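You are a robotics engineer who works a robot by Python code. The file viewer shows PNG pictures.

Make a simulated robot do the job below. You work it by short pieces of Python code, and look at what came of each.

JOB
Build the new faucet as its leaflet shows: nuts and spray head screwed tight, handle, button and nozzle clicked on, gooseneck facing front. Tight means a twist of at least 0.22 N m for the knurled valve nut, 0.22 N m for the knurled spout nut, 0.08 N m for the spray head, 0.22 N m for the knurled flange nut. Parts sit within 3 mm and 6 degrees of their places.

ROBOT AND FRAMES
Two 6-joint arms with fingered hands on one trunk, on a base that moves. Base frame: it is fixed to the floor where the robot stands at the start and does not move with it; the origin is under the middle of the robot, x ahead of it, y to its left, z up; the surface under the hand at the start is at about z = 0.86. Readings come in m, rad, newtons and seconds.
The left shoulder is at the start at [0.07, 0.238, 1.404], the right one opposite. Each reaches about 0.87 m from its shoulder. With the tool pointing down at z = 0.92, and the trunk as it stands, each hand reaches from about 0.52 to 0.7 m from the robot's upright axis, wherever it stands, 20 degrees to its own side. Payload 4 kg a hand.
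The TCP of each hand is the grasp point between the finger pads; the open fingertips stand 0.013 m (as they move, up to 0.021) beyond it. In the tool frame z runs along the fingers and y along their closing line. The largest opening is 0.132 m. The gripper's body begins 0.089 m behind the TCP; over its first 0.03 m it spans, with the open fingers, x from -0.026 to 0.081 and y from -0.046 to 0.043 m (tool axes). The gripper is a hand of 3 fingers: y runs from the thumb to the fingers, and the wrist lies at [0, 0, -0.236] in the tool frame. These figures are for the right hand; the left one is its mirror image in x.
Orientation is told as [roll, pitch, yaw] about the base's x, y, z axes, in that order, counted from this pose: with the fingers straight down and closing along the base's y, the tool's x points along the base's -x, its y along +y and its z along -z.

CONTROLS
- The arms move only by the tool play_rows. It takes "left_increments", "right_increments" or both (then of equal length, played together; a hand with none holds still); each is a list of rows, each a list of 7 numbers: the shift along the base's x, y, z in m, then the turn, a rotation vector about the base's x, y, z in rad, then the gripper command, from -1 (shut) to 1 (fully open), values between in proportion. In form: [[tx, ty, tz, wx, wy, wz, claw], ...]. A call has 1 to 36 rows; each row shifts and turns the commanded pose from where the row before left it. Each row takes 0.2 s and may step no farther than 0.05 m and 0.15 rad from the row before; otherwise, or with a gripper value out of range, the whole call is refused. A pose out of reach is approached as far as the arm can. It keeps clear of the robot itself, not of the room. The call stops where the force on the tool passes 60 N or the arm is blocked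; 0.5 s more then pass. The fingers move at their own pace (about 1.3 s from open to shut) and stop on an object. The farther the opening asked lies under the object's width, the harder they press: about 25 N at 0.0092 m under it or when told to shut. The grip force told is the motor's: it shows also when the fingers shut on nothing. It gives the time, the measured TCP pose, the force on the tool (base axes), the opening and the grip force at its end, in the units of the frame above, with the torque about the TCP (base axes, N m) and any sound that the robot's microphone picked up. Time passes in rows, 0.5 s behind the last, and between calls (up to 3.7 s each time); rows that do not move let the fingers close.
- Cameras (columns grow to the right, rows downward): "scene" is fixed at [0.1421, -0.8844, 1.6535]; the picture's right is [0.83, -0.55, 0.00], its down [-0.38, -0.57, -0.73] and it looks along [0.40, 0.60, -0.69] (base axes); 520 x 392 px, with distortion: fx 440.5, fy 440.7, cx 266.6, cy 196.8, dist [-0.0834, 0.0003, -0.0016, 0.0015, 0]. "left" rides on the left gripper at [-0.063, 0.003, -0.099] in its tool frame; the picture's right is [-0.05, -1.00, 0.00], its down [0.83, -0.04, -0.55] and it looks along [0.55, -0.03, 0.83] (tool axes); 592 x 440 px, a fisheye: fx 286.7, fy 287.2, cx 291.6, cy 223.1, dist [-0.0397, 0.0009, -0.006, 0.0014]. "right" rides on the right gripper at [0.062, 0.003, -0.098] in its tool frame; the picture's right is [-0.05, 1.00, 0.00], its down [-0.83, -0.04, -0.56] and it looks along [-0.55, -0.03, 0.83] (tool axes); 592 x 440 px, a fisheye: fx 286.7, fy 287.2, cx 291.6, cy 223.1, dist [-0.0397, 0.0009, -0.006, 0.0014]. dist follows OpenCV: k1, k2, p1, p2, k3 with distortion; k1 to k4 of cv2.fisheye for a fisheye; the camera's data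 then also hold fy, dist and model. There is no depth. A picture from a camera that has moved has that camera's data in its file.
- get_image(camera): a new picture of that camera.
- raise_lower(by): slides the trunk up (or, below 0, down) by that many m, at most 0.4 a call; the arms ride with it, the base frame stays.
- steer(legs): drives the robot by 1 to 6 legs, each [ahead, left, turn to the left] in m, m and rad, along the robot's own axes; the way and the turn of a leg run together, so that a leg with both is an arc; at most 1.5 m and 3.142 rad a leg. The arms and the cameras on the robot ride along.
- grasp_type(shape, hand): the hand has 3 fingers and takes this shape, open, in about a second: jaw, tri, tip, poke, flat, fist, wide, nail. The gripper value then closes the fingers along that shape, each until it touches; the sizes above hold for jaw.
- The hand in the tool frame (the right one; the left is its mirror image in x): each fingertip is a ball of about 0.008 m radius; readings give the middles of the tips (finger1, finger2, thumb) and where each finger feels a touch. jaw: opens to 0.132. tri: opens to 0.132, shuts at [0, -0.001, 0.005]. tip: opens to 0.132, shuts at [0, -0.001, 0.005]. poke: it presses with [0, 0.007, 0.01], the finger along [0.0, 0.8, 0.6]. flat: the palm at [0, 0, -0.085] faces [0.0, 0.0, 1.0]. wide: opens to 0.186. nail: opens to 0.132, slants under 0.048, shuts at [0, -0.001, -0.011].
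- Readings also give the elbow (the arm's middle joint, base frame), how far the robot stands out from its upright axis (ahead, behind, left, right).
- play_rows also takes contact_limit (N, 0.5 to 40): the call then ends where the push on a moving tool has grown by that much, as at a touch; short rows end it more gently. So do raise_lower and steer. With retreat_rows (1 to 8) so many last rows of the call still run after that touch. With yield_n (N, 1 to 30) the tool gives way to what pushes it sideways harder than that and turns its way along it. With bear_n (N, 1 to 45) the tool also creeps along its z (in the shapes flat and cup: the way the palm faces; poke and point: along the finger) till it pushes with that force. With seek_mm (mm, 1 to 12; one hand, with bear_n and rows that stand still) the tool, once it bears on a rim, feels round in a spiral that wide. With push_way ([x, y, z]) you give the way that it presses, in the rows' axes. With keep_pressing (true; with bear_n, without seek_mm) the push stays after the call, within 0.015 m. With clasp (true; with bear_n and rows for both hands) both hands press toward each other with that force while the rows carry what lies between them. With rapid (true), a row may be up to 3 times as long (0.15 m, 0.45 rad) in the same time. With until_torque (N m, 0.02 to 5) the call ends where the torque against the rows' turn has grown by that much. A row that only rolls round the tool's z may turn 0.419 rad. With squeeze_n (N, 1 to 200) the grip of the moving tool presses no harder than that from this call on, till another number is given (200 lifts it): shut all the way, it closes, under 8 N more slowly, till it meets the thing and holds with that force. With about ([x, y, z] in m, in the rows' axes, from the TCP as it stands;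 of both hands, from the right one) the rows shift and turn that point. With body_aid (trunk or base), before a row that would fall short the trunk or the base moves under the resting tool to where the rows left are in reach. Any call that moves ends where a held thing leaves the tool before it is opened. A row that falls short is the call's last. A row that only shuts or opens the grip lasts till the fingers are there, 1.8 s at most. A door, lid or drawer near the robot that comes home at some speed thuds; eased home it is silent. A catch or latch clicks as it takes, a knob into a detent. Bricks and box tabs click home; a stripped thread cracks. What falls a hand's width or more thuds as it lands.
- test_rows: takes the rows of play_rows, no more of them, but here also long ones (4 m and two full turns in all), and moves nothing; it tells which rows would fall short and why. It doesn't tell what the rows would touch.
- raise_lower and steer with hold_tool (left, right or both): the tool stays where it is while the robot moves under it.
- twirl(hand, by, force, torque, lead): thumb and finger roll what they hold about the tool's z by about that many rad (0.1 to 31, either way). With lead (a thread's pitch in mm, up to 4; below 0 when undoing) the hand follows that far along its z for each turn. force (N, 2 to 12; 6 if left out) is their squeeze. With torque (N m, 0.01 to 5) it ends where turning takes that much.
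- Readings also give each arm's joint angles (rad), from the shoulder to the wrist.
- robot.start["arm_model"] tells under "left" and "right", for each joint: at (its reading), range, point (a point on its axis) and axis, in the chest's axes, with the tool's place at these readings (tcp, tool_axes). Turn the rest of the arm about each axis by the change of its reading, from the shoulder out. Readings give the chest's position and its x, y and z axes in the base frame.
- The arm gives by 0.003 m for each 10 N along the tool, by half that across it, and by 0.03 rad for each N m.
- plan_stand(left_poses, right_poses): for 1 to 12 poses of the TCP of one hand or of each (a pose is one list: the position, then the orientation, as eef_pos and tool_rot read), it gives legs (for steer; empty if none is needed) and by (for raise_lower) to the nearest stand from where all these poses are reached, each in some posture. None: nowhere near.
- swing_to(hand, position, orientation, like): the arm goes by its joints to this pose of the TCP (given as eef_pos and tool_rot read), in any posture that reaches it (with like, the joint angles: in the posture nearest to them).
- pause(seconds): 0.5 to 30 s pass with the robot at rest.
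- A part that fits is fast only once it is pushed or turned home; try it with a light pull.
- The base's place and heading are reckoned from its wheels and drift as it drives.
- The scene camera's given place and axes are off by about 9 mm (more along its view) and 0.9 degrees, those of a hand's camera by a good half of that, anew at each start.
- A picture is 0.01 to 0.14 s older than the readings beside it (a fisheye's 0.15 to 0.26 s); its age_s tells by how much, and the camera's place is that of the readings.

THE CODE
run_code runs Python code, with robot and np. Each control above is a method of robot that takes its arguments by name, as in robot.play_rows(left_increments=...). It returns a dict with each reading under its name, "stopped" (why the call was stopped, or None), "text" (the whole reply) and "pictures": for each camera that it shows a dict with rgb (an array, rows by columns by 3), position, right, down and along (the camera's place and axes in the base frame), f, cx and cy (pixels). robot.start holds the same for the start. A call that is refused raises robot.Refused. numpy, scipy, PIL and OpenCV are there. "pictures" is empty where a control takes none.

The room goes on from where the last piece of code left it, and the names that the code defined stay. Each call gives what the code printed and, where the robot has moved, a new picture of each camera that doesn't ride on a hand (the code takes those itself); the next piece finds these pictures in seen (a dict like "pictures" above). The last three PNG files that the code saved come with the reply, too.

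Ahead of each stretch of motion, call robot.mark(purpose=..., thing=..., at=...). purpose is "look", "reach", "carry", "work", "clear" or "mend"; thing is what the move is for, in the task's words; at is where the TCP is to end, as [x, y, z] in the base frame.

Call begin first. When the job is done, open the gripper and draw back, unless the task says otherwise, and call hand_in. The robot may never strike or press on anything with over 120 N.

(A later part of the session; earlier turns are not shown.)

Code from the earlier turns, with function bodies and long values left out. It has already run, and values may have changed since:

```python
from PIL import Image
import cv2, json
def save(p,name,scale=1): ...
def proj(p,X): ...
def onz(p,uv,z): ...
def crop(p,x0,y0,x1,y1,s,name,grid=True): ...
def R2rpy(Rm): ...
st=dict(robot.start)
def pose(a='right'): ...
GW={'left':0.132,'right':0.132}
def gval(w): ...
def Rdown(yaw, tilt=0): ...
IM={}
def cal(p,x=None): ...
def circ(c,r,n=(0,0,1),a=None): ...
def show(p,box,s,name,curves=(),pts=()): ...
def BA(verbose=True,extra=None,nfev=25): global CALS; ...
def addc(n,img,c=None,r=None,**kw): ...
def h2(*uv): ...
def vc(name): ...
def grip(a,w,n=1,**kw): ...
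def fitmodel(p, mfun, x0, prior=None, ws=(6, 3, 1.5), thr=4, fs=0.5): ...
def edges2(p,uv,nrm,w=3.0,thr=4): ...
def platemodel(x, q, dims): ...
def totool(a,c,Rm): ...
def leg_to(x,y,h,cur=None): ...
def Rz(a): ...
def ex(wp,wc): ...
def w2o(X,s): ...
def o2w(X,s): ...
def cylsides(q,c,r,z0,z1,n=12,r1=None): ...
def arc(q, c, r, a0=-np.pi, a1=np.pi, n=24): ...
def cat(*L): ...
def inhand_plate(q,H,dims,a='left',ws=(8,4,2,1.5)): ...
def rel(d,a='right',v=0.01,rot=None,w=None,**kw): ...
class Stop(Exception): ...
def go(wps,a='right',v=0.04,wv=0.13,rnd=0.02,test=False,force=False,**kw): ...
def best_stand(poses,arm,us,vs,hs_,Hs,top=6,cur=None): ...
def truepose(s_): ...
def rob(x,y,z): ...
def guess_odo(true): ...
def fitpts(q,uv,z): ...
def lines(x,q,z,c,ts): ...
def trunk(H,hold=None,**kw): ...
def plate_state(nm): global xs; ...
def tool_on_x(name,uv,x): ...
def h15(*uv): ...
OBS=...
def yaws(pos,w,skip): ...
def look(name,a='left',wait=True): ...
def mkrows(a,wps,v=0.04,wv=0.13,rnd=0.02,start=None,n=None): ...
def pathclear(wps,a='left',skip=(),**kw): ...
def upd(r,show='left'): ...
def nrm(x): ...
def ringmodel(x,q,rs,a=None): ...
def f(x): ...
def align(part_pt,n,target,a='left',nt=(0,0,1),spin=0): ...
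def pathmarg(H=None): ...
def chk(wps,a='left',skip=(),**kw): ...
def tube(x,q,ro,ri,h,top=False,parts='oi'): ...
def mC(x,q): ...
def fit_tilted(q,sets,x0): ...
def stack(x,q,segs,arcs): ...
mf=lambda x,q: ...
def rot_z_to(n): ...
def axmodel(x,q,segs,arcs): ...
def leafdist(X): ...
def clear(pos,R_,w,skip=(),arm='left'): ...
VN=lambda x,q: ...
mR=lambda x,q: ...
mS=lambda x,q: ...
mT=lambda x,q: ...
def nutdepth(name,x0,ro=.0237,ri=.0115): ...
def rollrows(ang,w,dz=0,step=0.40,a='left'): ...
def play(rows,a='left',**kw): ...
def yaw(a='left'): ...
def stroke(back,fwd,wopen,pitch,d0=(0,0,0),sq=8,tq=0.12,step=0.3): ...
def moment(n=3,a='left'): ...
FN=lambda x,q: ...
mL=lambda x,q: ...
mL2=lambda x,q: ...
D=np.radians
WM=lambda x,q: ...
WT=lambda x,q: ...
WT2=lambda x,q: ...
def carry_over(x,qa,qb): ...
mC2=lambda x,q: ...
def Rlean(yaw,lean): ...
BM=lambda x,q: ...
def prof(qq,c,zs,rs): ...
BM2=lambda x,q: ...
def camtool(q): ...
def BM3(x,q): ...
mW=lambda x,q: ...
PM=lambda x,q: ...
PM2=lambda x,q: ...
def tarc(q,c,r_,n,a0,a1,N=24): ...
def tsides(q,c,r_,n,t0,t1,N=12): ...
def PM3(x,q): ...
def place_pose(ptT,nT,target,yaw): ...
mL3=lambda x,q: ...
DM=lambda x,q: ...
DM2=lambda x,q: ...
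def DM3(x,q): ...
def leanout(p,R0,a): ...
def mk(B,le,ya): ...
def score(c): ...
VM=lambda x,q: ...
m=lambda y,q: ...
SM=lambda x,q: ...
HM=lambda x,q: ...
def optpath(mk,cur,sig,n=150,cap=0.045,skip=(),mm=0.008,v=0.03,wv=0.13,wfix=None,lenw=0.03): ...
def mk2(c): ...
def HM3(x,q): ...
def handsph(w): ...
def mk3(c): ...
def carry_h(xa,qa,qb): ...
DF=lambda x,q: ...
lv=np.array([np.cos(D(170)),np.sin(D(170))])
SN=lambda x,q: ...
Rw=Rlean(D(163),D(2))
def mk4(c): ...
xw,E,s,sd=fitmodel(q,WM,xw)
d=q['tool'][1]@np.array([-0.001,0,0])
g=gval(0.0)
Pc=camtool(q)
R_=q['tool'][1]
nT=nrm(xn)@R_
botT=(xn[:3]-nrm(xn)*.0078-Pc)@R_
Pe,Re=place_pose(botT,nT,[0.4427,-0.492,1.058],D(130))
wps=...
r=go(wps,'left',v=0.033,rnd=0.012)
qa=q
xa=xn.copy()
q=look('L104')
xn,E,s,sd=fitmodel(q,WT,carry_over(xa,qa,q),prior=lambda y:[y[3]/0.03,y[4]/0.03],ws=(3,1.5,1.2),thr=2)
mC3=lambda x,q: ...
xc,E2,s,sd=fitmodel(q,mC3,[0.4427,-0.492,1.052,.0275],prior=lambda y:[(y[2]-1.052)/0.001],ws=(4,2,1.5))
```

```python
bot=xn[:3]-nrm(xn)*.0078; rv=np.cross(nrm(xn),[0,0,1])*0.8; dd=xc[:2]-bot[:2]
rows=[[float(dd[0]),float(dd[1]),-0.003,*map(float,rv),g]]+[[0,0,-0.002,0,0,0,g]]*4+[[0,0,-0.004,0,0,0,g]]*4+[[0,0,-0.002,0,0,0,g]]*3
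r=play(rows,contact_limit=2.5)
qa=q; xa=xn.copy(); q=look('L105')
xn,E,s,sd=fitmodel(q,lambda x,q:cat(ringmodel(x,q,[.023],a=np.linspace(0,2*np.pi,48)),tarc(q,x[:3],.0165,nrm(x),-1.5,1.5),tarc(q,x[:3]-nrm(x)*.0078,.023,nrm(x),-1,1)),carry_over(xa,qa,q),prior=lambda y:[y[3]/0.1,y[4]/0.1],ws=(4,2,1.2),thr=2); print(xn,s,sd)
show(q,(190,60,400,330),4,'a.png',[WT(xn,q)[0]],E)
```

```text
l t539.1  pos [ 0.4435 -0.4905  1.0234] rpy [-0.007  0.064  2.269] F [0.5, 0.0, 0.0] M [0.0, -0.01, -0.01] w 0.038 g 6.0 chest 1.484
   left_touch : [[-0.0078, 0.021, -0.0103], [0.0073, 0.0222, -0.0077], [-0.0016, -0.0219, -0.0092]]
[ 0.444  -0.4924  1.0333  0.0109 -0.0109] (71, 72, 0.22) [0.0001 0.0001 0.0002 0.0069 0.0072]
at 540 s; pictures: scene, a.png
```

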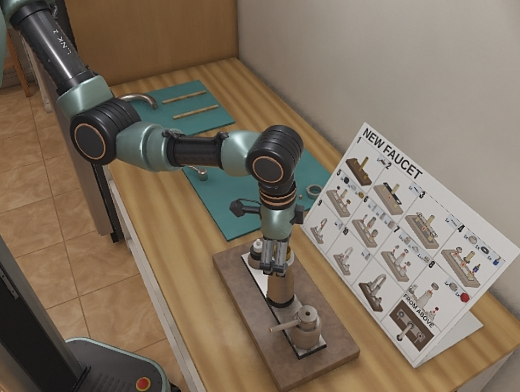

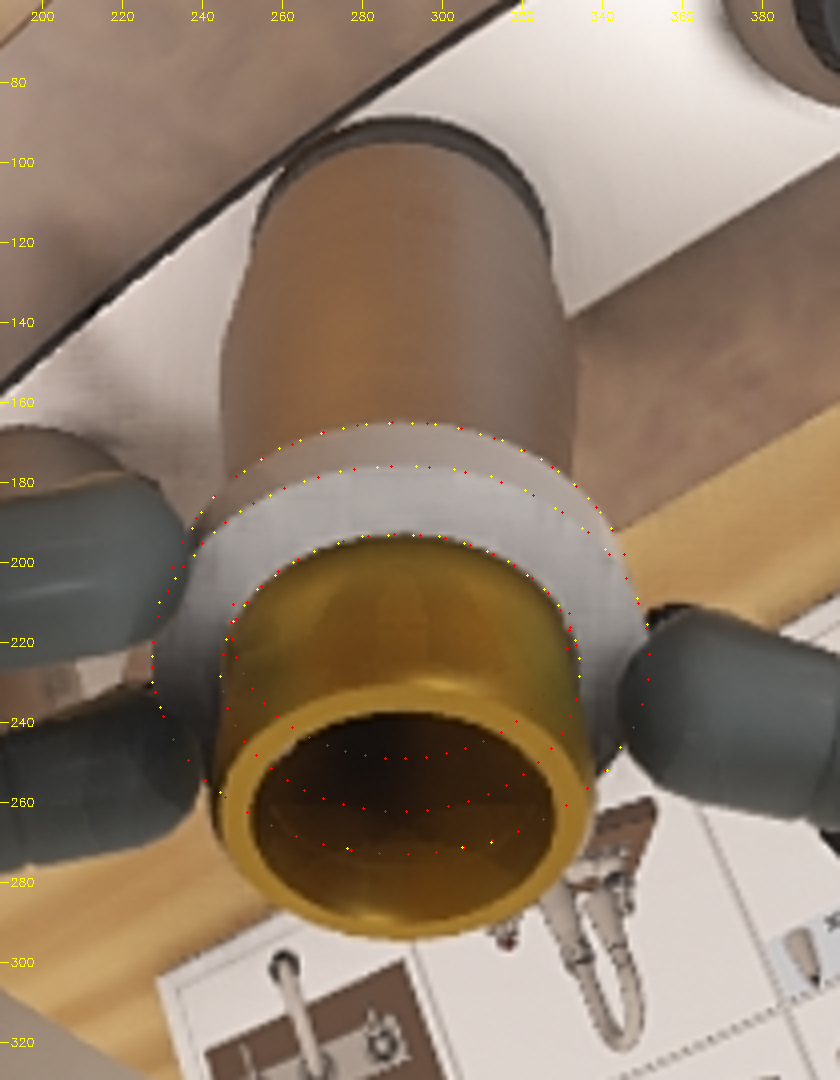

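```python
robot.mark(purpose='clear',thing='second white washer',at=[0.444,-0.491,1.085])
r=grip('left',0.056)
q=look('L106',wait=False); crop(q,190,60,400,330,3,'b.png')
OBS['pC']=[np.array([0.4430,-0.492,0.016,1.052]),np.array([0.443,-0.492,0.023,1.034]),np.array([0.443,-0.492,0.026,0.98])]
P_,R_=pose('left')
wps=[(P_+[0,0,0.063],R_,0.056),(np.array([0.51,-0.42,1.075]),Rlean(D(128),D(4)),0.056),(np.array([0.54,-0.25,1.0]),Rdown(D(125)),0.056),(np.array([0.521,-0.044,0.935]),Rdown(D(121.5)),0.056)]
chk(wps,v=0.035,rnd=0.012)
robot.mark(purpose='reach',thing='nozzle',at=[0.521,-0.044,0.889])
r=go(wps,'left',v=0.035,rnd=0.012)
r=upd(robot.grasp_type(shape='tip',hand='left')); SHAPE='tip'; GW['left']=0.132
q=look('L107',wait=False); save(q,'a.png',2); print(st['left_joint angles'])
```

```text
l t540.8  pos [ 0.4431 -0.4907  1.0241] rpy [-0.007  0.064  2.269] F [-0.4, 0.6, -0.1] M [-0.01, 0.0, 0.01] w 0.0534 g 0.0 chest 1.484
   left_mean force : [-0.05, 0.07, -0.23]
clear [10, 26, 29, 26, 39, 55, 73, 78, 82, 95, 113, 114, 111, 108, 81, 58, 45, 42]
reach [48, 36, 25, 23, 22, 22, 24, 28, 35, 46, 58, 75, 96, 90, 69, 52, 38, 33]
l t545.6  pos [ 0.5202 -0.0442  0.9343] rpy [-0.001 -0.006  2.126] F [-0.4, 0.2, 0.2] M [-0.04, 0.0, -0.02] w 0.054 g 0.0 chest 1.484
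l t546.5  pos [ 0.5213 -0.0432  0.9329] rpy [-0.003 -0.004  2.124] F [-0.3, 0.5, 0.4] M [-0.03, 0.0, -0.01] w 0.1246 g 0.0 chest 1.484
[-0.63, 1.065, 0.0, 1.792, 0.942, -1.063, -1.436]
at 547 s; pictures: scene, b.png, a.png
```

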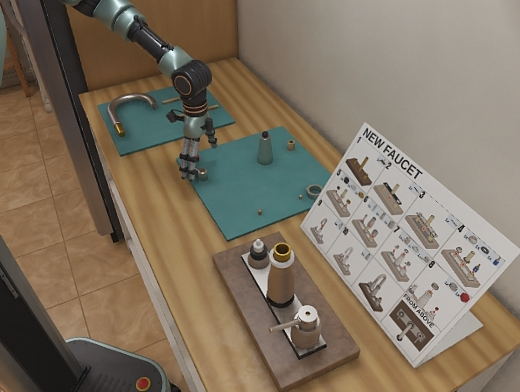

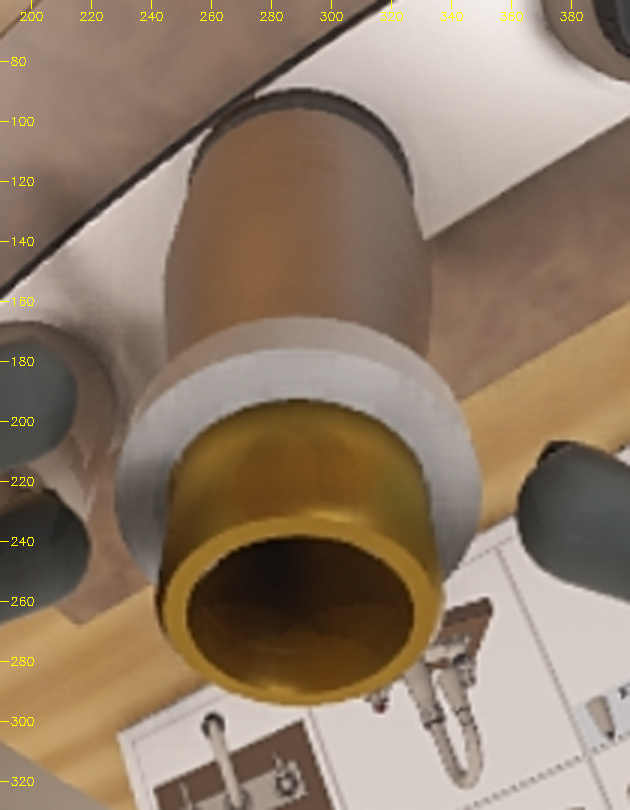

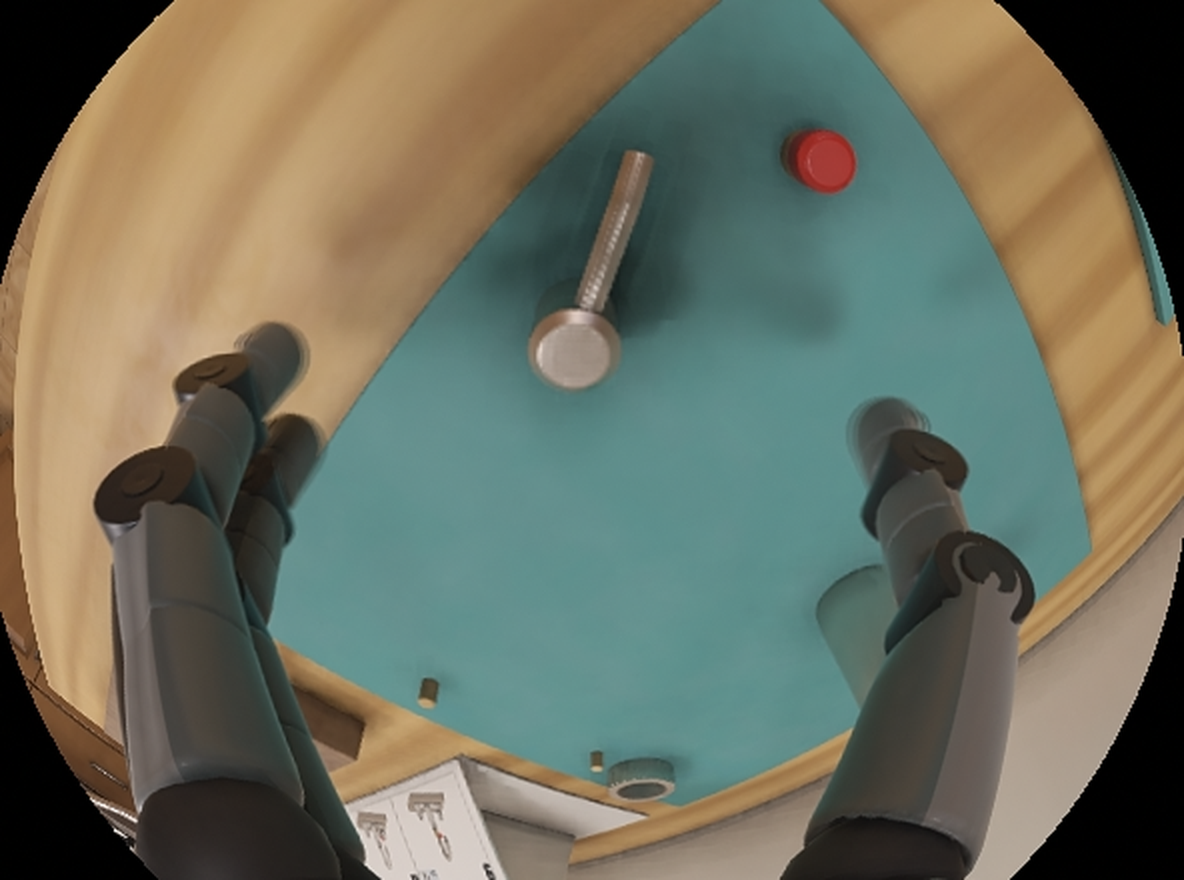

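```python
up=np.array([0,0,1.])
NM=lambda x,q: cat(ringmodel(np.r_[x[:3],0,0],q,[x[3]]),tarc(q,np.r_[x[:2],x[2]-.0025],x[4],up,0.6,5.4,30),tarc(q,np.r_[x[:2],.869],x[4],up,0.2,1.3,10),tarc(q,np.r_[x[:2],.869],x[4],up,-1.3,-0.8,6))
q80=cal(IM['L80'])
xz,E,s,sd=fitmodel(q,NM,[0.521,-0.044,0.8965,.0085,.0115],prior=lambda y:[(y[2]-.8965)/0.001],ws=(5,2.5,1.5),thr=2); print(xz,s,sd)
show(q,(240,60,350,210),6,'a.png',[NM(xz,q)[0]],E)
Pc=camtool(q); print(Pc,(xz[:3]-Pc)@q['tool'][1])
BT=lambda x,q: ringmodel(np.r_[x[:3],0,0],q,[x[3]])
xb,E,s,sd=fitmodel(q,BT,[0.545,0.038,0.883,.007],prior=lambda y:[(y[2]-.883)/0.0005],ws=(5,2.5,1.5),thr=2); print(xb,s,sd)
crop(q80,490,75,590,150,9,'b.png')
for k,p in IM.items():
    if p['cam']=='left' and p.get('stand')==3:
        qq=cal(p); X=np.array([0.545,0.038,0.88]); v=X-qq['position']; d=np.linalg.norm(v); el=np.degrees(np.arcsin(-v[2]/d)); u_=proj(qq,X); 
        if v@qq['along']>0 and 20<u_[0]<580 and 5<u_[1]<435 and d<0.3: print(k,round(d,3),round(el),u_.round())
```

```text
[ 0.5185 -0.0453  0.8966  0.009   0.0101] (50, 52, 0.19) [0.0002 0.0002 0.0005 0.0001 0.0001]
[ 0.519  -0.0433  0.9341] [0.0015 0.0015 0.0374]
[0.5428 0.0367 0.883  0.0089] (47, 48, 0.19) [0.0001 0.0001 0.0002 0.0001]
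L31 0.298 41 [232. 307.]
L32 0.248 30 [250. 347.]
L33 0.246 29 [250. 353.]
L34 0.245 29 [250. 353.]
L40 0.129 60 [442.  89.]
L41 0.121 57 [456.  96.]
L48 0.292 35 [552. 163.]
L49 0.289 35 [551. 171.]
L53 0.227 35 [496. 242.]
L54 0.236 28 [392. 347.]
L55 0.243 31 [387. 334.]
L81 0.289 41 [540. 101.]
L107 0.164 65 [415.  81.]
at 547 s; pictures: a.png, b.png
```

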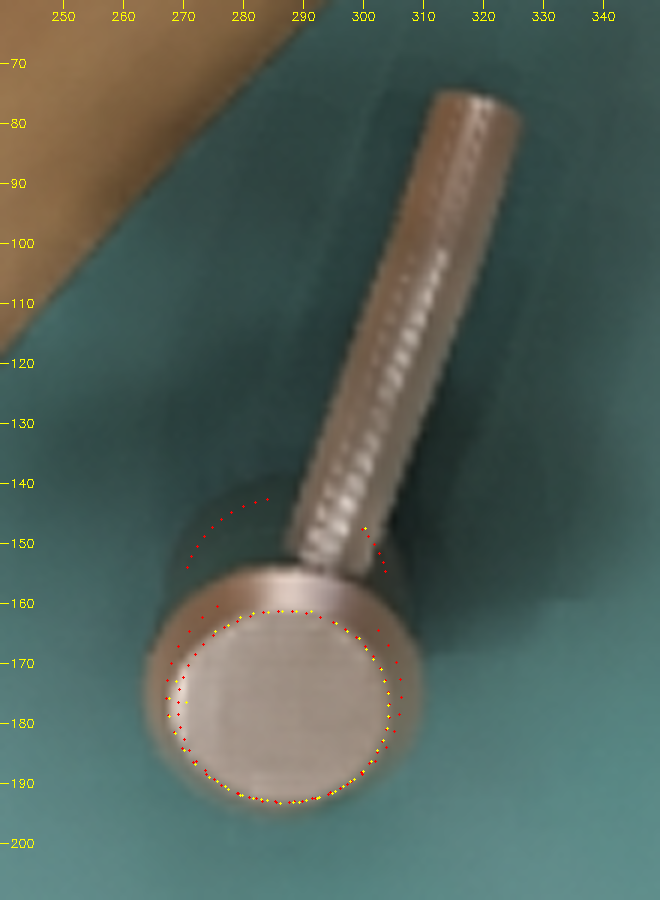

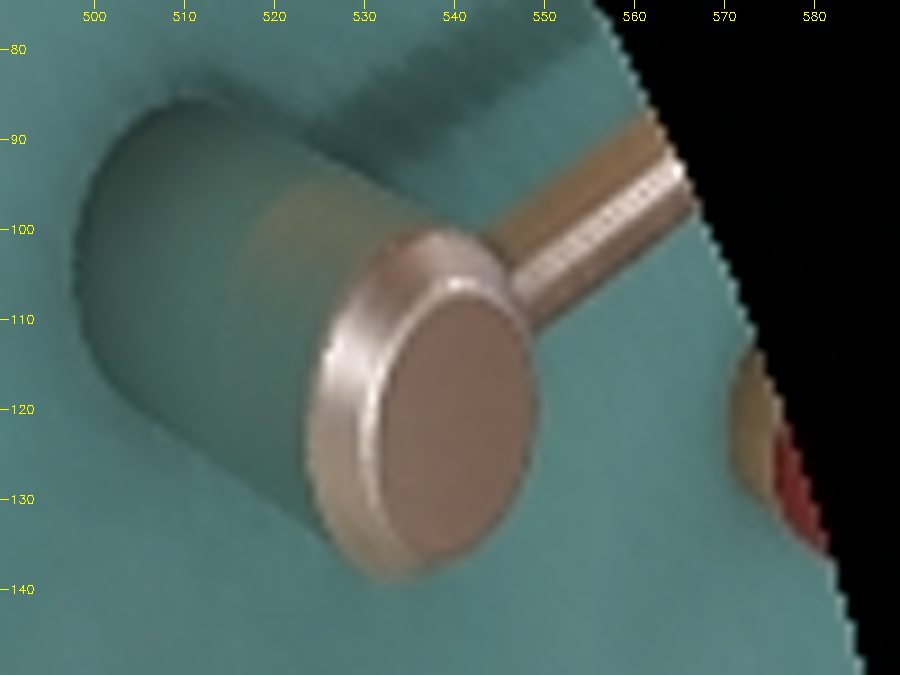

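```python
g=gval(0.036); d=q['tool'][1]@np.array([0.0005,0.0005,0])
r=play([[float(d[0]),float(d[1]),-0.008,0,0,0,g]]+[[0,0,-0.01,0,0,0,g]]*3+[[0,0,-0.005,0,0,0,g]])
r=grip('left',0.0,squeeze_n=14)
robot.mark(purpose='carry',thing='nozzle',at=[0.462,-0.3918,0.979])
g=gval(0.0)
r=play([[0,0,0.008,0,0,0,g],[0,0,0.018,0,0,0,g],[0,0,0.014,0,0,0,g]])
q=look('L108'); Pc=camtool(q); R_=q['tool'][1]
def NM3(x,q):
    n=nrm(x); c=x[:3]
    e1=np.array([np.cos(x[5]),np.sin(x[5]),0]); e1-=n*(e1@n); e1/=np.linalg.norm(e1); e2=np.cross(n,e1)
    L_=[];T_=[]
    for t in np.linspace(0.018,0.048,12):
        cc=c+e1*t+n*(-0.007-(t-0.018)*0.1)
        for sg in(-1,1): L_.append(cc+sg*x[6]*e2); T_.append(e1)
    return cat(ringmodel(x,q,[.009]),tarc(q,c-n*.003,.012,n,-0.9,0.9,12),tarc(q,c-n*.003,.012,n,2.6,3.7,10),tarc(q,c-n*.0275,.012,n,0.1,0.9,8),(np.array(L_),np.array(T_)))
x0=np.r_[Pc+R_@[0.001,0.0012,-0.0055],0,0,D(106.5),.0037]
xn,E,s,sd=fitmodel(q,NM3,x0,prior=lambda y:[y[3]/0.02,y[4]/0.02],ws=(7,4,2,1.5),thr=2); print(xn,np.degrees(xn[5]),s,sd,(xn[:3]-Pc)@R_)
show(q,(210,60,380,280),5,'a.png',[NM3(xn,q)[0]],E)
```

```text
l t548.0  pos [ 0.5213 -0.0439  0.8926] rpy [-0.003 -0.004  2.124] F [-0.2, 0.3, -0.3] M [-0.03, 0.04, -0.04] w 0.0579 g 0.1 chest 1.484
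l t549.8  pos [ 0.5211 -0.0441  0.8927] rpy [-0.003 -0.004  2.124] F [-0.7, 0.5, -0.7] M [0.04, 0.0, 0.0] w 0.0147 g 14.4 chest 1.484
   left_mean force : [-0.01, 0.16, 0.2]
   left_touch : [[-0.0085, 0.0065, 0.0049], [0.0082, 0.0076, 0.0048], [0.0, -0.0135, 0.0037]]
l t550.8  pos [ 0.5199 -0.0452  0.932 ] rpy [-0.003 -0.002  2.124] F [-0.8, -0.2, -0.5] M [-0.01, -0.01, 0.01] w 0.0146 g 14.3 chest 1.484
   left_touch : [[-0.007, 0.0059, 0.0047], [0.0082, 0.007, 0.0053], [0.0, -0.0144, 0.0042]]
[ 0.5222 -0.0421  0.9385  0.0004 -0.0052  1.9492  0.0025] 111.68065522084461 (66, 82, 0.39) [0.0001 0.0002 0.0003 0.0076 0.0095 0.0037 0.0001] [-0.0002 -0.0029 -0.0071]
at 551 s; pictures: scene, a.png
```

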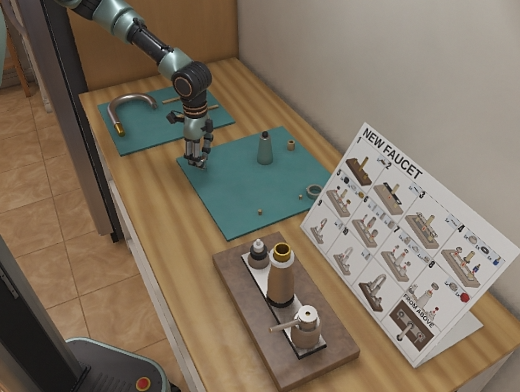

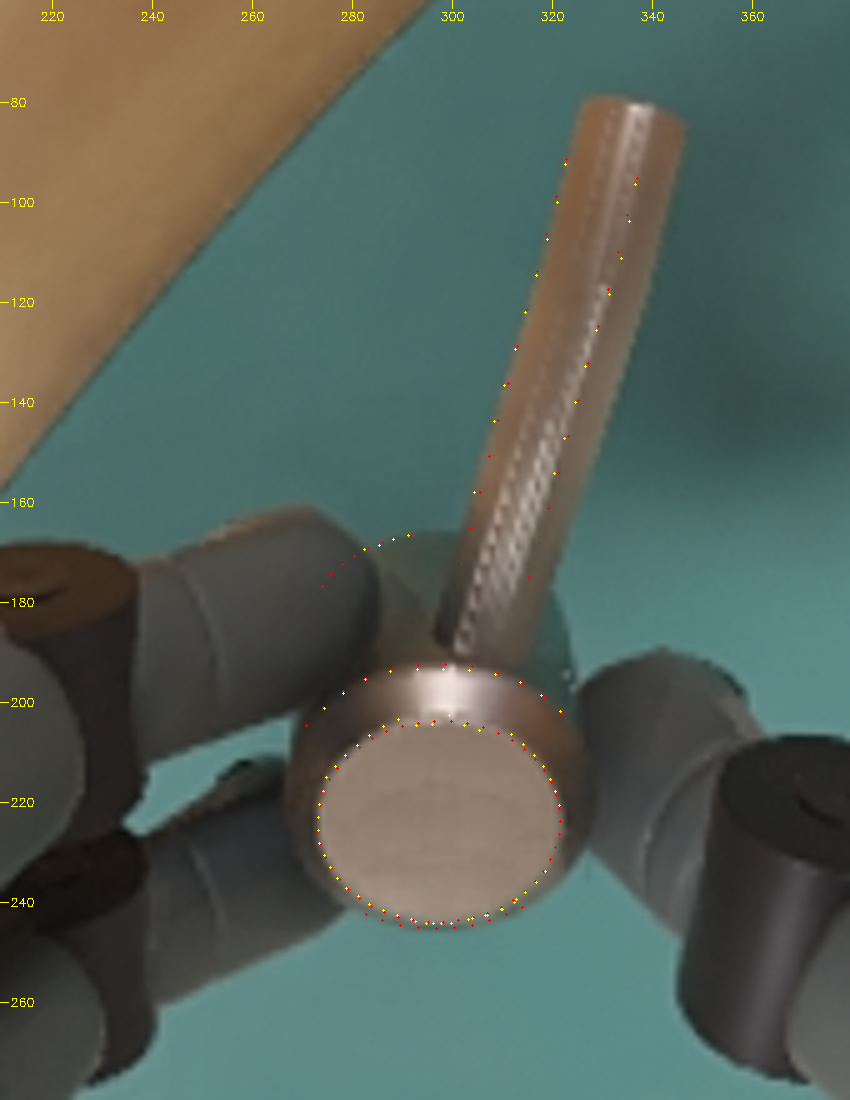

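```python
def NM4(x,q):
    n=nrm(x); c=x[:3]
    return cat(ringmodel(x,q,[.009]),tarc(q,c-n*.003,.012,n,-1.1,1.1,14),tarc(q,c-n*.0275,.012,n,0.0,0.45,5),tarc(q,c-n*.0275,.012,n,-1.2,-0.9,4))
xn,E,s,sd=fitmodel(q,NM4,xn[:5],prior=lambda y:[y[3]/0.01,y[4]/0.01],ws=(2,1.5),thr=2); print(xn,s,sd,(xn[:3]-Pc)@R_)
def spoutaz(q,xn,px,dz):
    T_=onz(q,np.array(px,float),xn[2]+dz); m=T_.mean(0)-xn[:3]; return np.degrees(np.arctan2(m[1],m[0])),np.hypot(m[0],m[1]),np.linalg.norm(T_[0]-T_[1])
for dz in (-0.006,-0.009,-0.012): print(spoutaz(q,xn,[[325.6,80.5],[346.6,85]],dz))
azN=spoutaz(q,xn,[[325.6,80.5],[346.6,85]],-0.009)[0]
OBS.pop('nozzle',None)
e1=np.array([np.cos(D(azN)),np.sin(D(azN)),0])
EXTRA=np.array([np.r_[(xn[:3]+e1*t+[0,0,-0.008]-Pc)@R_,.005] for t in (0.025,0.04,0.052)])
nT=nrm(xn)@R_; botT=(xn[:3]-nrm(xn)*.0275-Pc)@R_
yawL=np.degrees(R2rpy(R_)[2])+169.7-azN; print(yawL)
Pe,Re=place_pose(botT,nT,[0.4622,-0.3917,0.977],D(yawL))
wps=[(np.array([0.535,-0.15,0.975]),Rdown(D(140)),0.0),(np.array([0.51,-0.30,1.015]),Rdown(D(170)),0.0),(Pe+[0,0,0.014],Re,0.0),(Pe,Re,0.0)]
mkrows('left',wps,v=0.033,rnd=0.012); print([clear(p,R__,0.015) for p,R__,w in mkrows.path]); print((pathmarg()*1000).astype(int)); go(wps,'left',v=0.033,rnd=0.012,test=True)
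```

```text
[ 0.522  -0.0419  0.939  -0.008  -0.0115] (61, 66, 0.33) [0.0001 0.0002 0.0003 0.0085 0.0067] [-0.0004 -0.0029 -0.0075]
(np.float64(111.26174617223523), np.float64(0.0522348110650123), np.float64(0.007006456313521901))
(np.float64(110.67568069688696), np.float64(0.052090080775215604), np.float64(0.007230762443707312))
(np.float64(110.08641148054599), np.float64(0.05195083058809119), np.float64(0.007455068573892774))
180.72055498889995
[(0.073, 'button'), (0.101, 'button'), (0.119, 'spray'), (0.112, 'peg1'), (0.103, 'peg1'), (0.104, 'peg1'), (0.112, 'peg1'), (0.1, 'pL'), (0.076, 'pL'), (0.048, 'pL'), (0.03, 'pL'), (0.029, 'pL'), (0.017, 'pL')]
[41 52 66 84 95 72 54 40 32 31 34 41 50]
13 every row is in reach
left fingertips at the last pose, as now bent (base frame): [[0.452, -0.404, 0.992], [0.476, -0.405, 0.992], [0.464, -0.373, 0.992]]
at 551 s; pictures: scene
```

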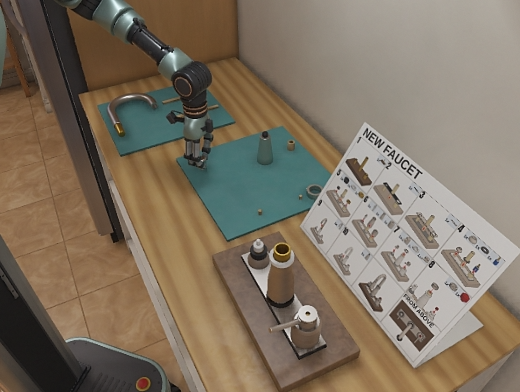

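```python
print(clear(Pe-[0,0,0.018],Re,0.034,skip=('pL',)))
r=go(wps,'left',v=0.033,rnd=0.012)
qa=q; xa=xn.copy(); q=look('L109')
xn,E,s,sd=fitmodel(q,NM4,carry_over(xa,qa,q),prior=lambda y:[y[3]/0.01,y[4]/0.01],ws=(2.5,1.5),thr=2); print(xn,s)
show(q,(210,60,380,280),5,'a.png',[NM4(xn,q)[0],mL3(np.array([0.4622,-0.3917]),q)[0],circ([0.4622,-0.3917,0.956],.0112)],E)
```

```text
(0.018, 'pC')
l t555.0  pos [ 0.4641 -0.3948  0.9969] rpy [ 0.01   0.004 -3.132] F [-0.9, 0.4, -0.6] M [-0.04, -0.01, -0.01] w 0.0143 g 14.0 chest 1.484
   left_touch : [[-0.0074, 0.0061, 0.0057], [0.0072, 0.0069, 0.0053], [0.0002, -0.0144, 0.0044]]
[ 0.4618 -0.3916  1.0035  0.0039  0.    ] (38, 46, 0.26)
at 556 s; pictures: scene, a.png
```

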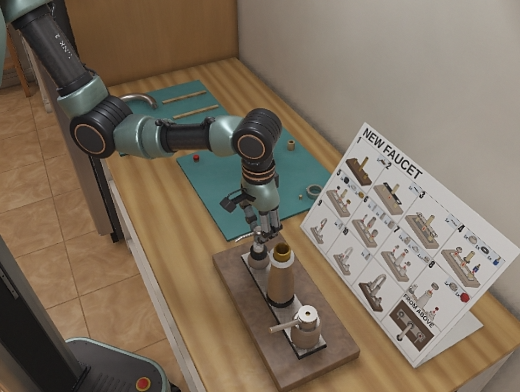

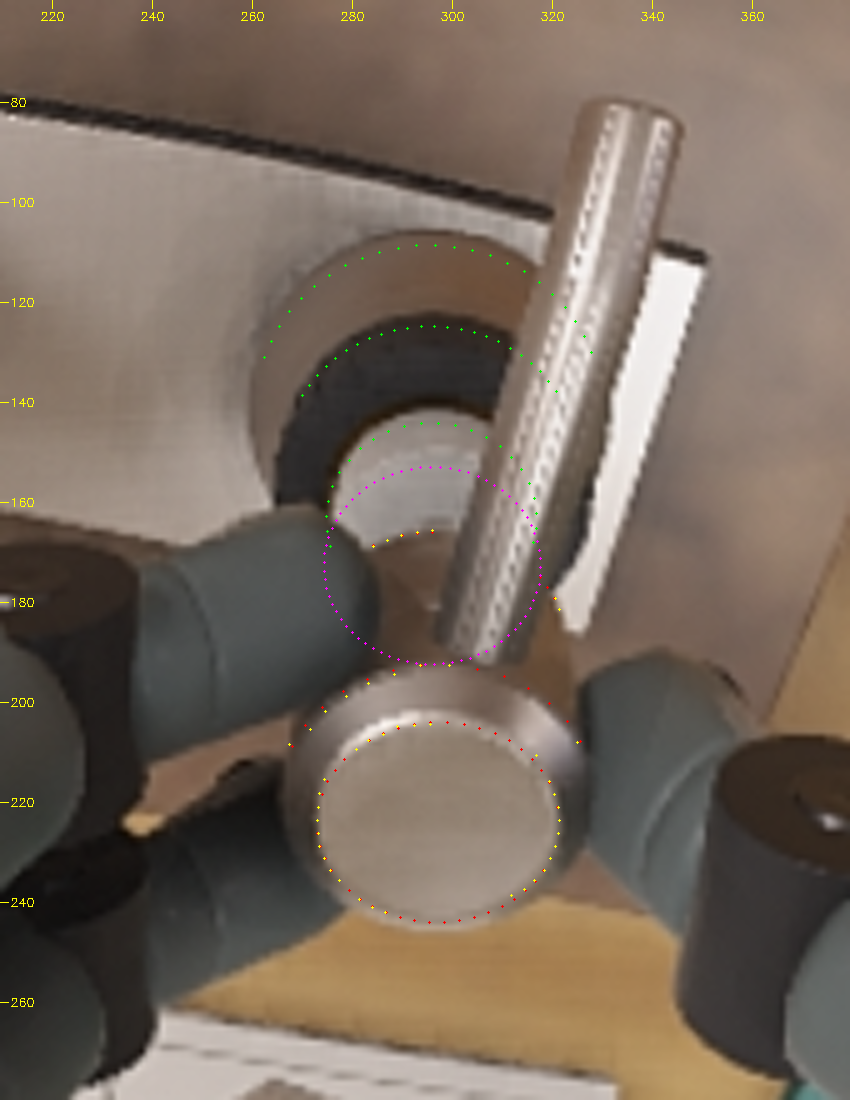

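```python
mP=lambda x,q:cat(arc(q,[x[0],x[1],.9433+x[2]],.0112,-0.3,1.3),arc(q,[x[0],x[1],.9255+x[2]],.0181,-0.4,1.2),arc(q,[x[0],x[1],.903+x[2]],.0237,-0.5,1.3))
xl,E2,s,sd=fitmodel(q,mP,[0.4605,-0.3915,0],prior=lambda y:[y[2]/0.001],ws=(3,2,1.5)); print(xl,s,sd)
bot=xn[:3]-nrm(xn)*.0275; print(bot,xl[:2]-bot[:2])
show(q,(240,90,350,200),8,'a.png',[mP(xl,q)[0],circ([xl[0],xl[1],0.956],.0112)],E2)
A=onz(q,np.array([[210,78.],[351,110]]),0.897); d=A[-1]-A[0]; print(np.degrees(np.arctan2(d[1],d[0]))+90, spoutaz(q,xn,[[325.4,81],[346.4,85]],-0.009))
```

```text
[ 0.4601 -0.3914  0.0001] (57, 64, 0.36) [0.0002 0.0001 0.0005]
[ 0.4617 -0.3916  0.976 ] [-0.0016  0.0003]
169.34230153650435 (np.float64(169.67146634268087), np.float64(0.05226185732389651), np.float64(0.007177083391288116))
at 556 s; pictures: a.png
```

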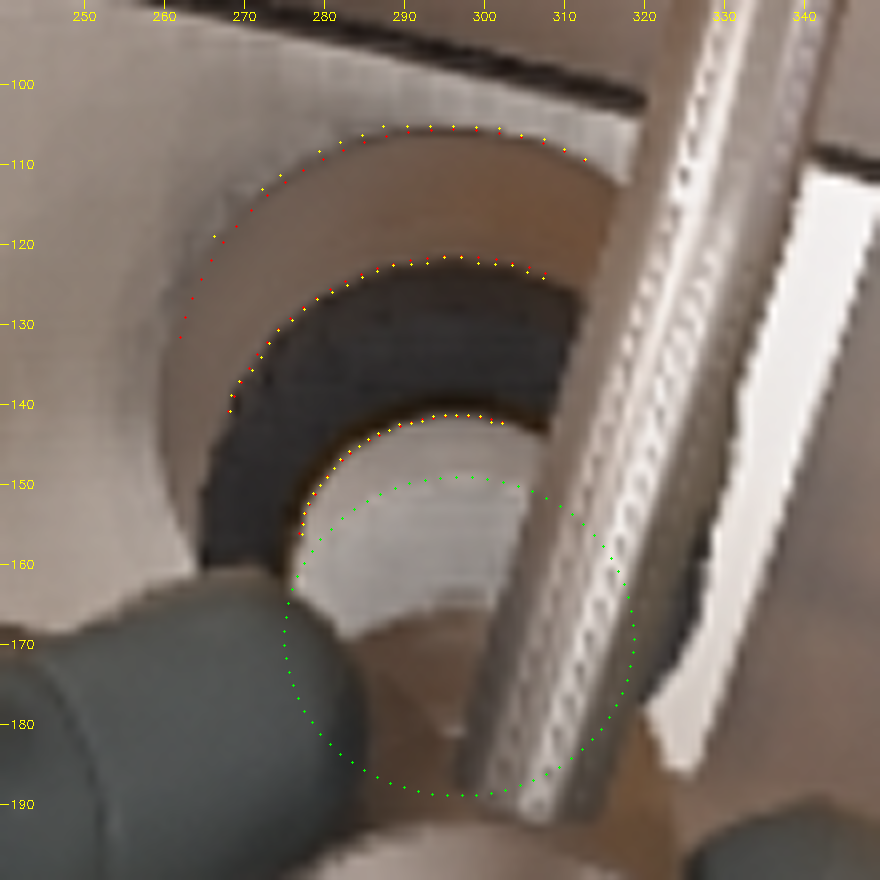

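```python
robot.mark(purpose='work',thing='nozzle',at=[0.4627,-0.3945,0.977])
rows=[[-0.0014,0.0003,-0.003,0,0,0,g]]+[[0,0,-0.002,0,0,0,g]]*11
r=play(rows,contact_limit=5.0)
qa=q; xa=xn.copy(); q=look('L110')
xn,E,s,sd=fitmodel(q,NM4,carry_over(xa,qa,q),prior=lambda y:[y[3]/0.01,y[4]/0.01],ws=(2.5,1.5),thr=2); print(xn,s)
show(q,(210,60,380,280),5,'a.png',[NM4(xn,q)[0]],E)
```

```text
l t557.8 STOP stopped in row 9 (left hand): the force on the tool changed by as much as was asked; the commanded pose now li pos [ 0.4628 -0.3946  0.9858] rpy [ 0.01   0.004 -3.132] F [-0.1, -0.9, 0.2] M [0.0, 0.0, -0.02] w 0.0143 g 14.3 chest 1.484
   left_touch : [[-0.0075, 0.0056, 0.0053], [0.0082, 0.0069, 0.0047], [0.0012, -0.014, 0.0042]]
[ 0.4615 -0.3911  0.9918  0.0016 -0.0005] (38, 49, 0.3)
at 558 s; pictures: scene, a.png
```

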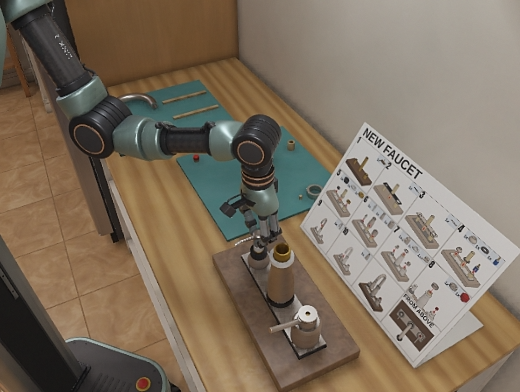

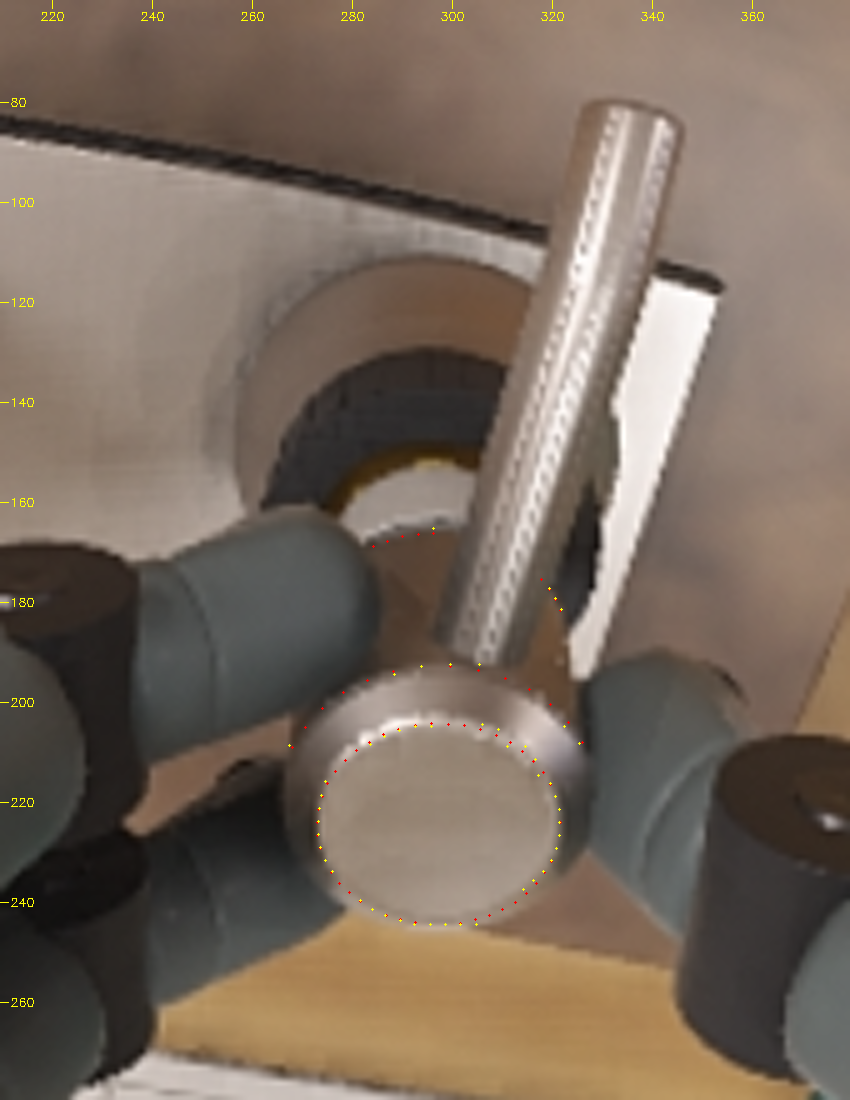

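```python
r=play([[0,0,-0.001,0,0,0,g]]*14,contact_limit=14.0)
qa=q; xa=xn.copy(); q=look('L111'); print(st['left_wrist_force'])
xn,E,s,sd=fitmodel(q,NM4,carry_over(xa,qa,q),prior=lambda y:[y[3]/0.01,y[4]/0.01],ws=(3,1.5),thr=2); print(xn,s)
show(q,(210,60,380,280),5,'a.png',[NM4(xn,q)[0]],E)
```

```text
l t561.7 STOP stopped in row 14 (left hand): the force on the tool changed by as much as was asked; the commanded pose now l pos [ 0.4625 -0.3942  0.9797] rpy [ 0.008  0.004 -3.132] F [-1.0, 1.2, 5.0] M [0.0, 0.03, 0.0] w 0.0144 g 14.8 chest 1.483
   left_touch : [[-0.008, 0.0067, 0.005], [0.0086, 0.0064, 0.0053], [-0.0002, -0.0148, 0.0045]]
   heard : snap
[-0.9, 0.6, 4.6]
[ 0.4626 -0.3916  0.9857  0.0311  0.0004] (39, 48, 0.36)
at 562 s; pictures: scene, a.png
```

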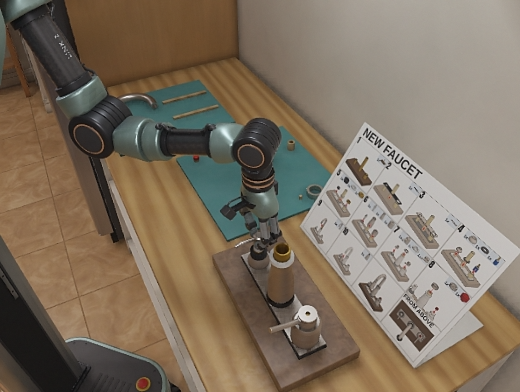

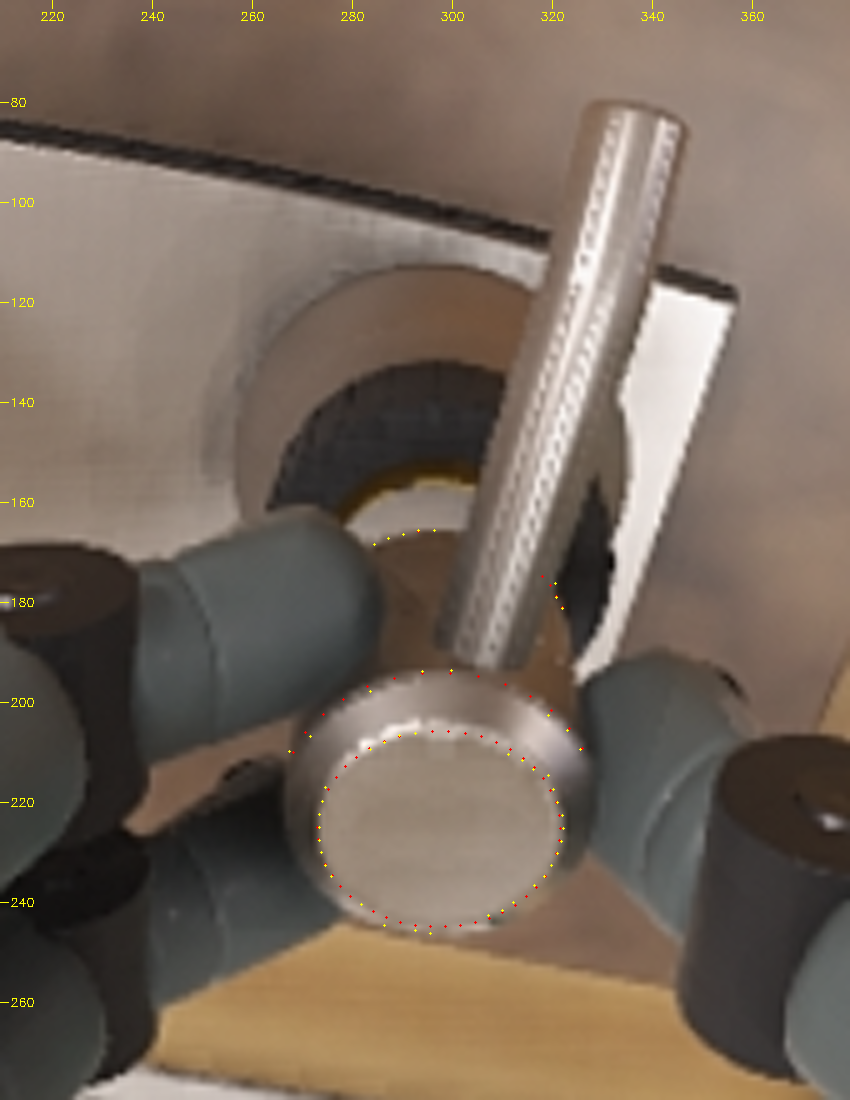

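```python
r=play([[0,0,0.0015,0,0,0,g]]*4,contact_limit=8.0)
q=look('L112'); print(st['left_wrist_force']); crop(q,210,60,380,280,5,'a.png')
```

```text
l t563.3  pos [ 0.4621 -0.3936  0.9818] rpy [ 0.01   0.004 -3.132] F [0.1, 0.0, -0.4] M [-0.01, 0.0, 0.03] w 0.0144 g 14.2 chest 1.483
   left_touch : [[-0.0079, 0.006, 0.0047], [0.0078, 0.0067, 0.0052], [0.0, -0.014, 0.0041]]
[-1.0, -0.3, 0.0]
at 564 s; pictures: scene, a.png
```

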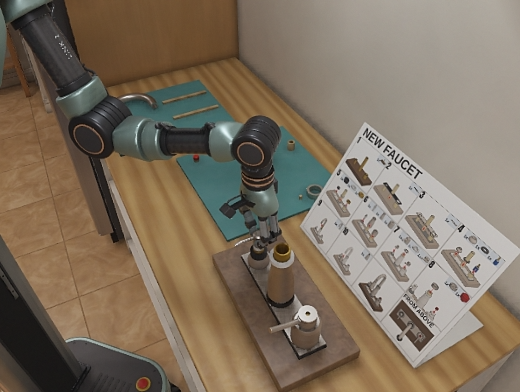

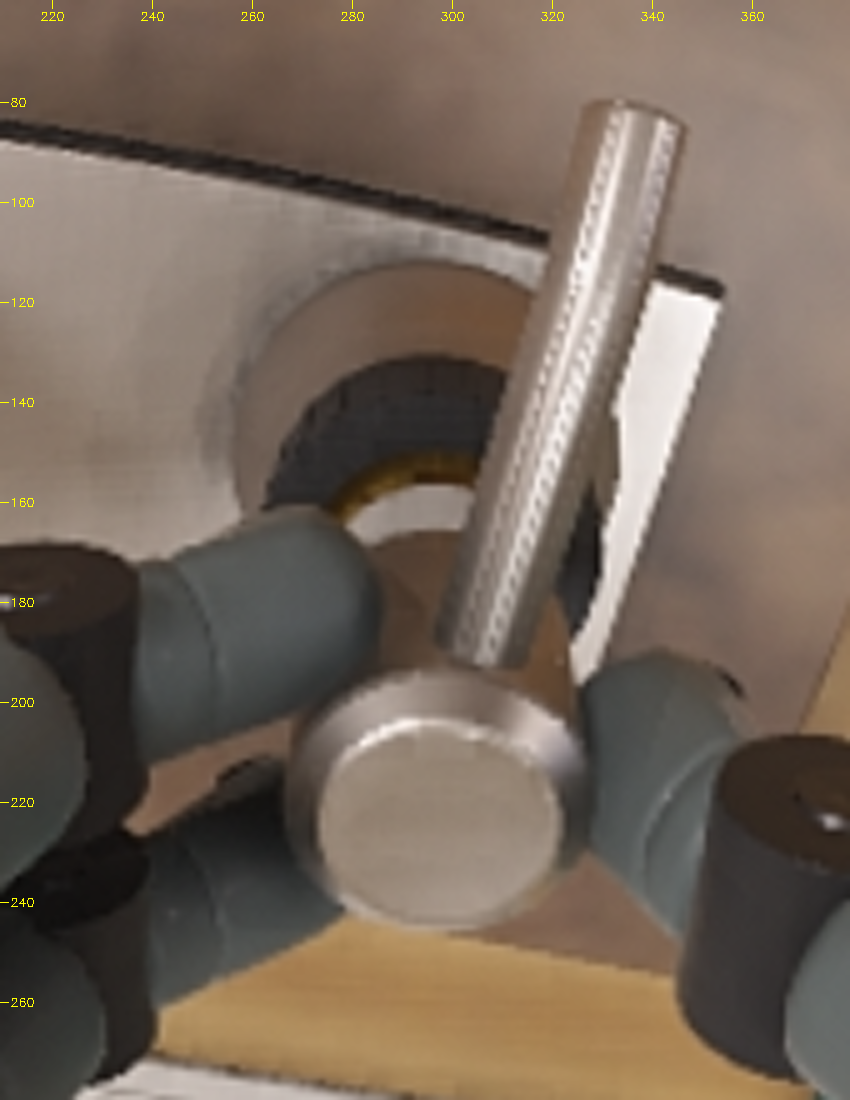

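```python
r=play([[-0.0006,0,-0.001,0,0,0,g]]+[[0,0,-0.001,0,0,0,g]]*4,contact_limit=3.0)
robot.mark(purpose='clear',thing='nozzle',at=[0.462,-0.392,1.02])
r=grip('left',0.034)
q=look('L113',wait=True); crop(q,210,60,380,280,5,'a.png')
xn,E,s,sd=fitmodel(q,NM4,np.r_[0.4615,-0.3916,0.9855,0,0],prior=lambda y:[y[3]/0.02,y[4]/0.02],ws=(5,3,1.5),thr=2); print(xn,s)
```

```text
l t565.1  pos [ 0.4617 -0.3939  0.9793] rpy [ 0.01   0.006 -3.132] F [0.0, -0.1, 0.6] M [0.02, -0.01, 0.0] w 0.0144 g 14.0 chest 1.483
   left_touch : [[-0.0077, 0.0061, 0.0045], [0.0083, 0.006, 0.0046], [0.0003, -0.0142, 0.0042]]
l t566.4  pos [ 0.4622 -0.393   0.977 ] rpy [ 0.01   0.004 -3.132] F [0.7, 0.8, -0.4] M [-0.02, 0.02, -0.02] w 0.034 g 0.0 chest 1.483
   left_mean force : [0.32, -0.12, 0.51]
[ 0.4592 -0.3917  0.9879  0.0163 -0.0004] (44, 50, 0.4)
at 567 s; pictures: scene, a.png
```

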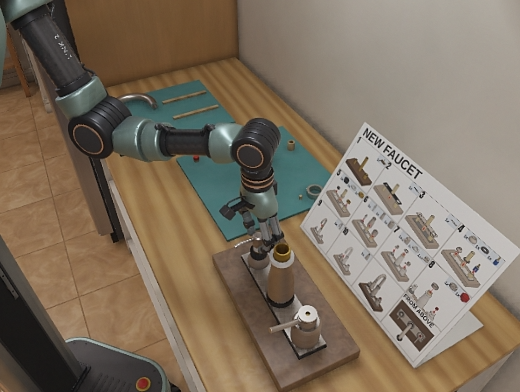

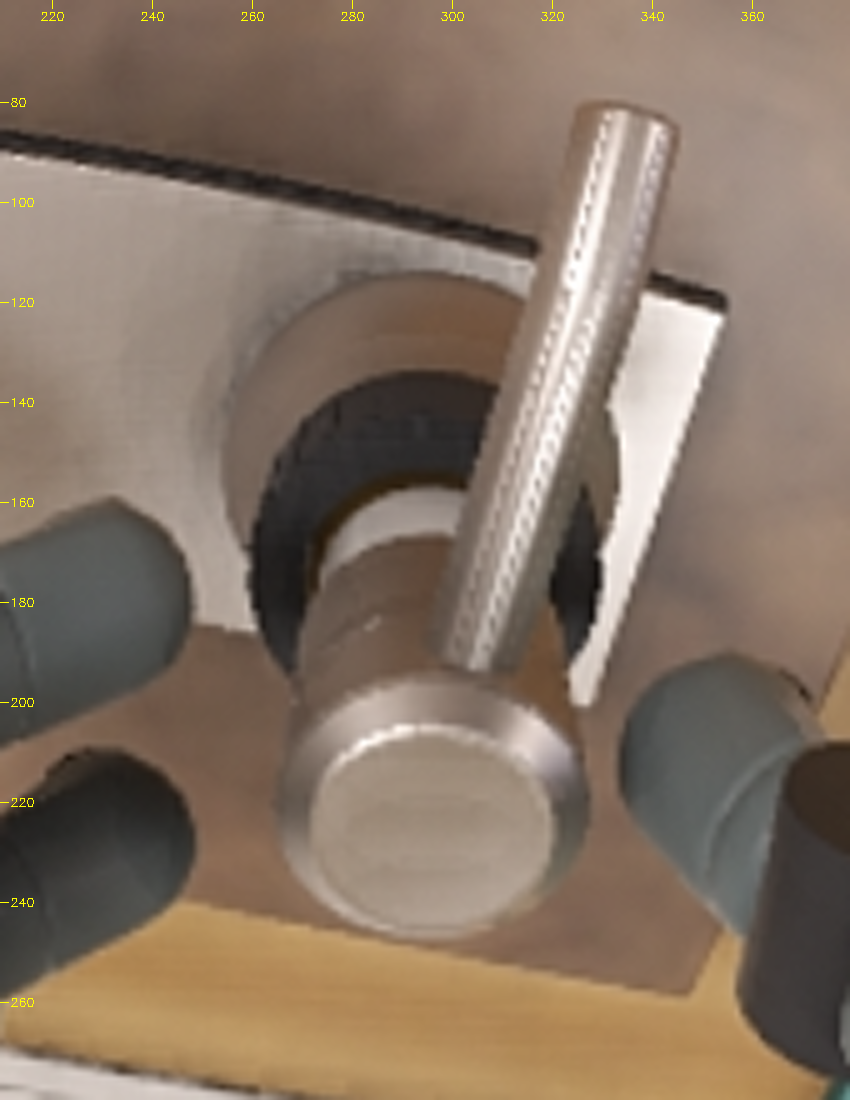

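```python
EXTRA=np.zeros((0,4))
OBS['pL']+= [np.array([0.461,-0.3915,0.012,0.987])]+[np.r_[np.array([0.461,-0.3915])+lv*t,0.004,0.982] for t in (0.02,0.03,0.04,0.05)]
cbt=np.array([0.543,0.037]); zs=np.arange(0.869,0.89,0.005); ims=[]
for k in ('L41','L53','L54','L32','L107','L108'):
    qq=cal(IM[k]); u_=proj(qq,np.r_[cbt,0.878]); h=24 if k in('L41','L107','L108') else 16
    show(qq,(u_[0]-h,u_[1]-h,u_[0]+h,u_[1]+h),384//(2*h),'t.png',[prof(qq,cbt,zs,zs*0+.011)]); ims.append(cv2.resize(np.array(Image.open('t.png')),(384,384)))
Image.fromarray(np.vstack([np.hstack(ims[:3]),np.hstack(ims[3:])])).save('a.png')
```

```text
at 567 s; pictures: t.png, a.png
```

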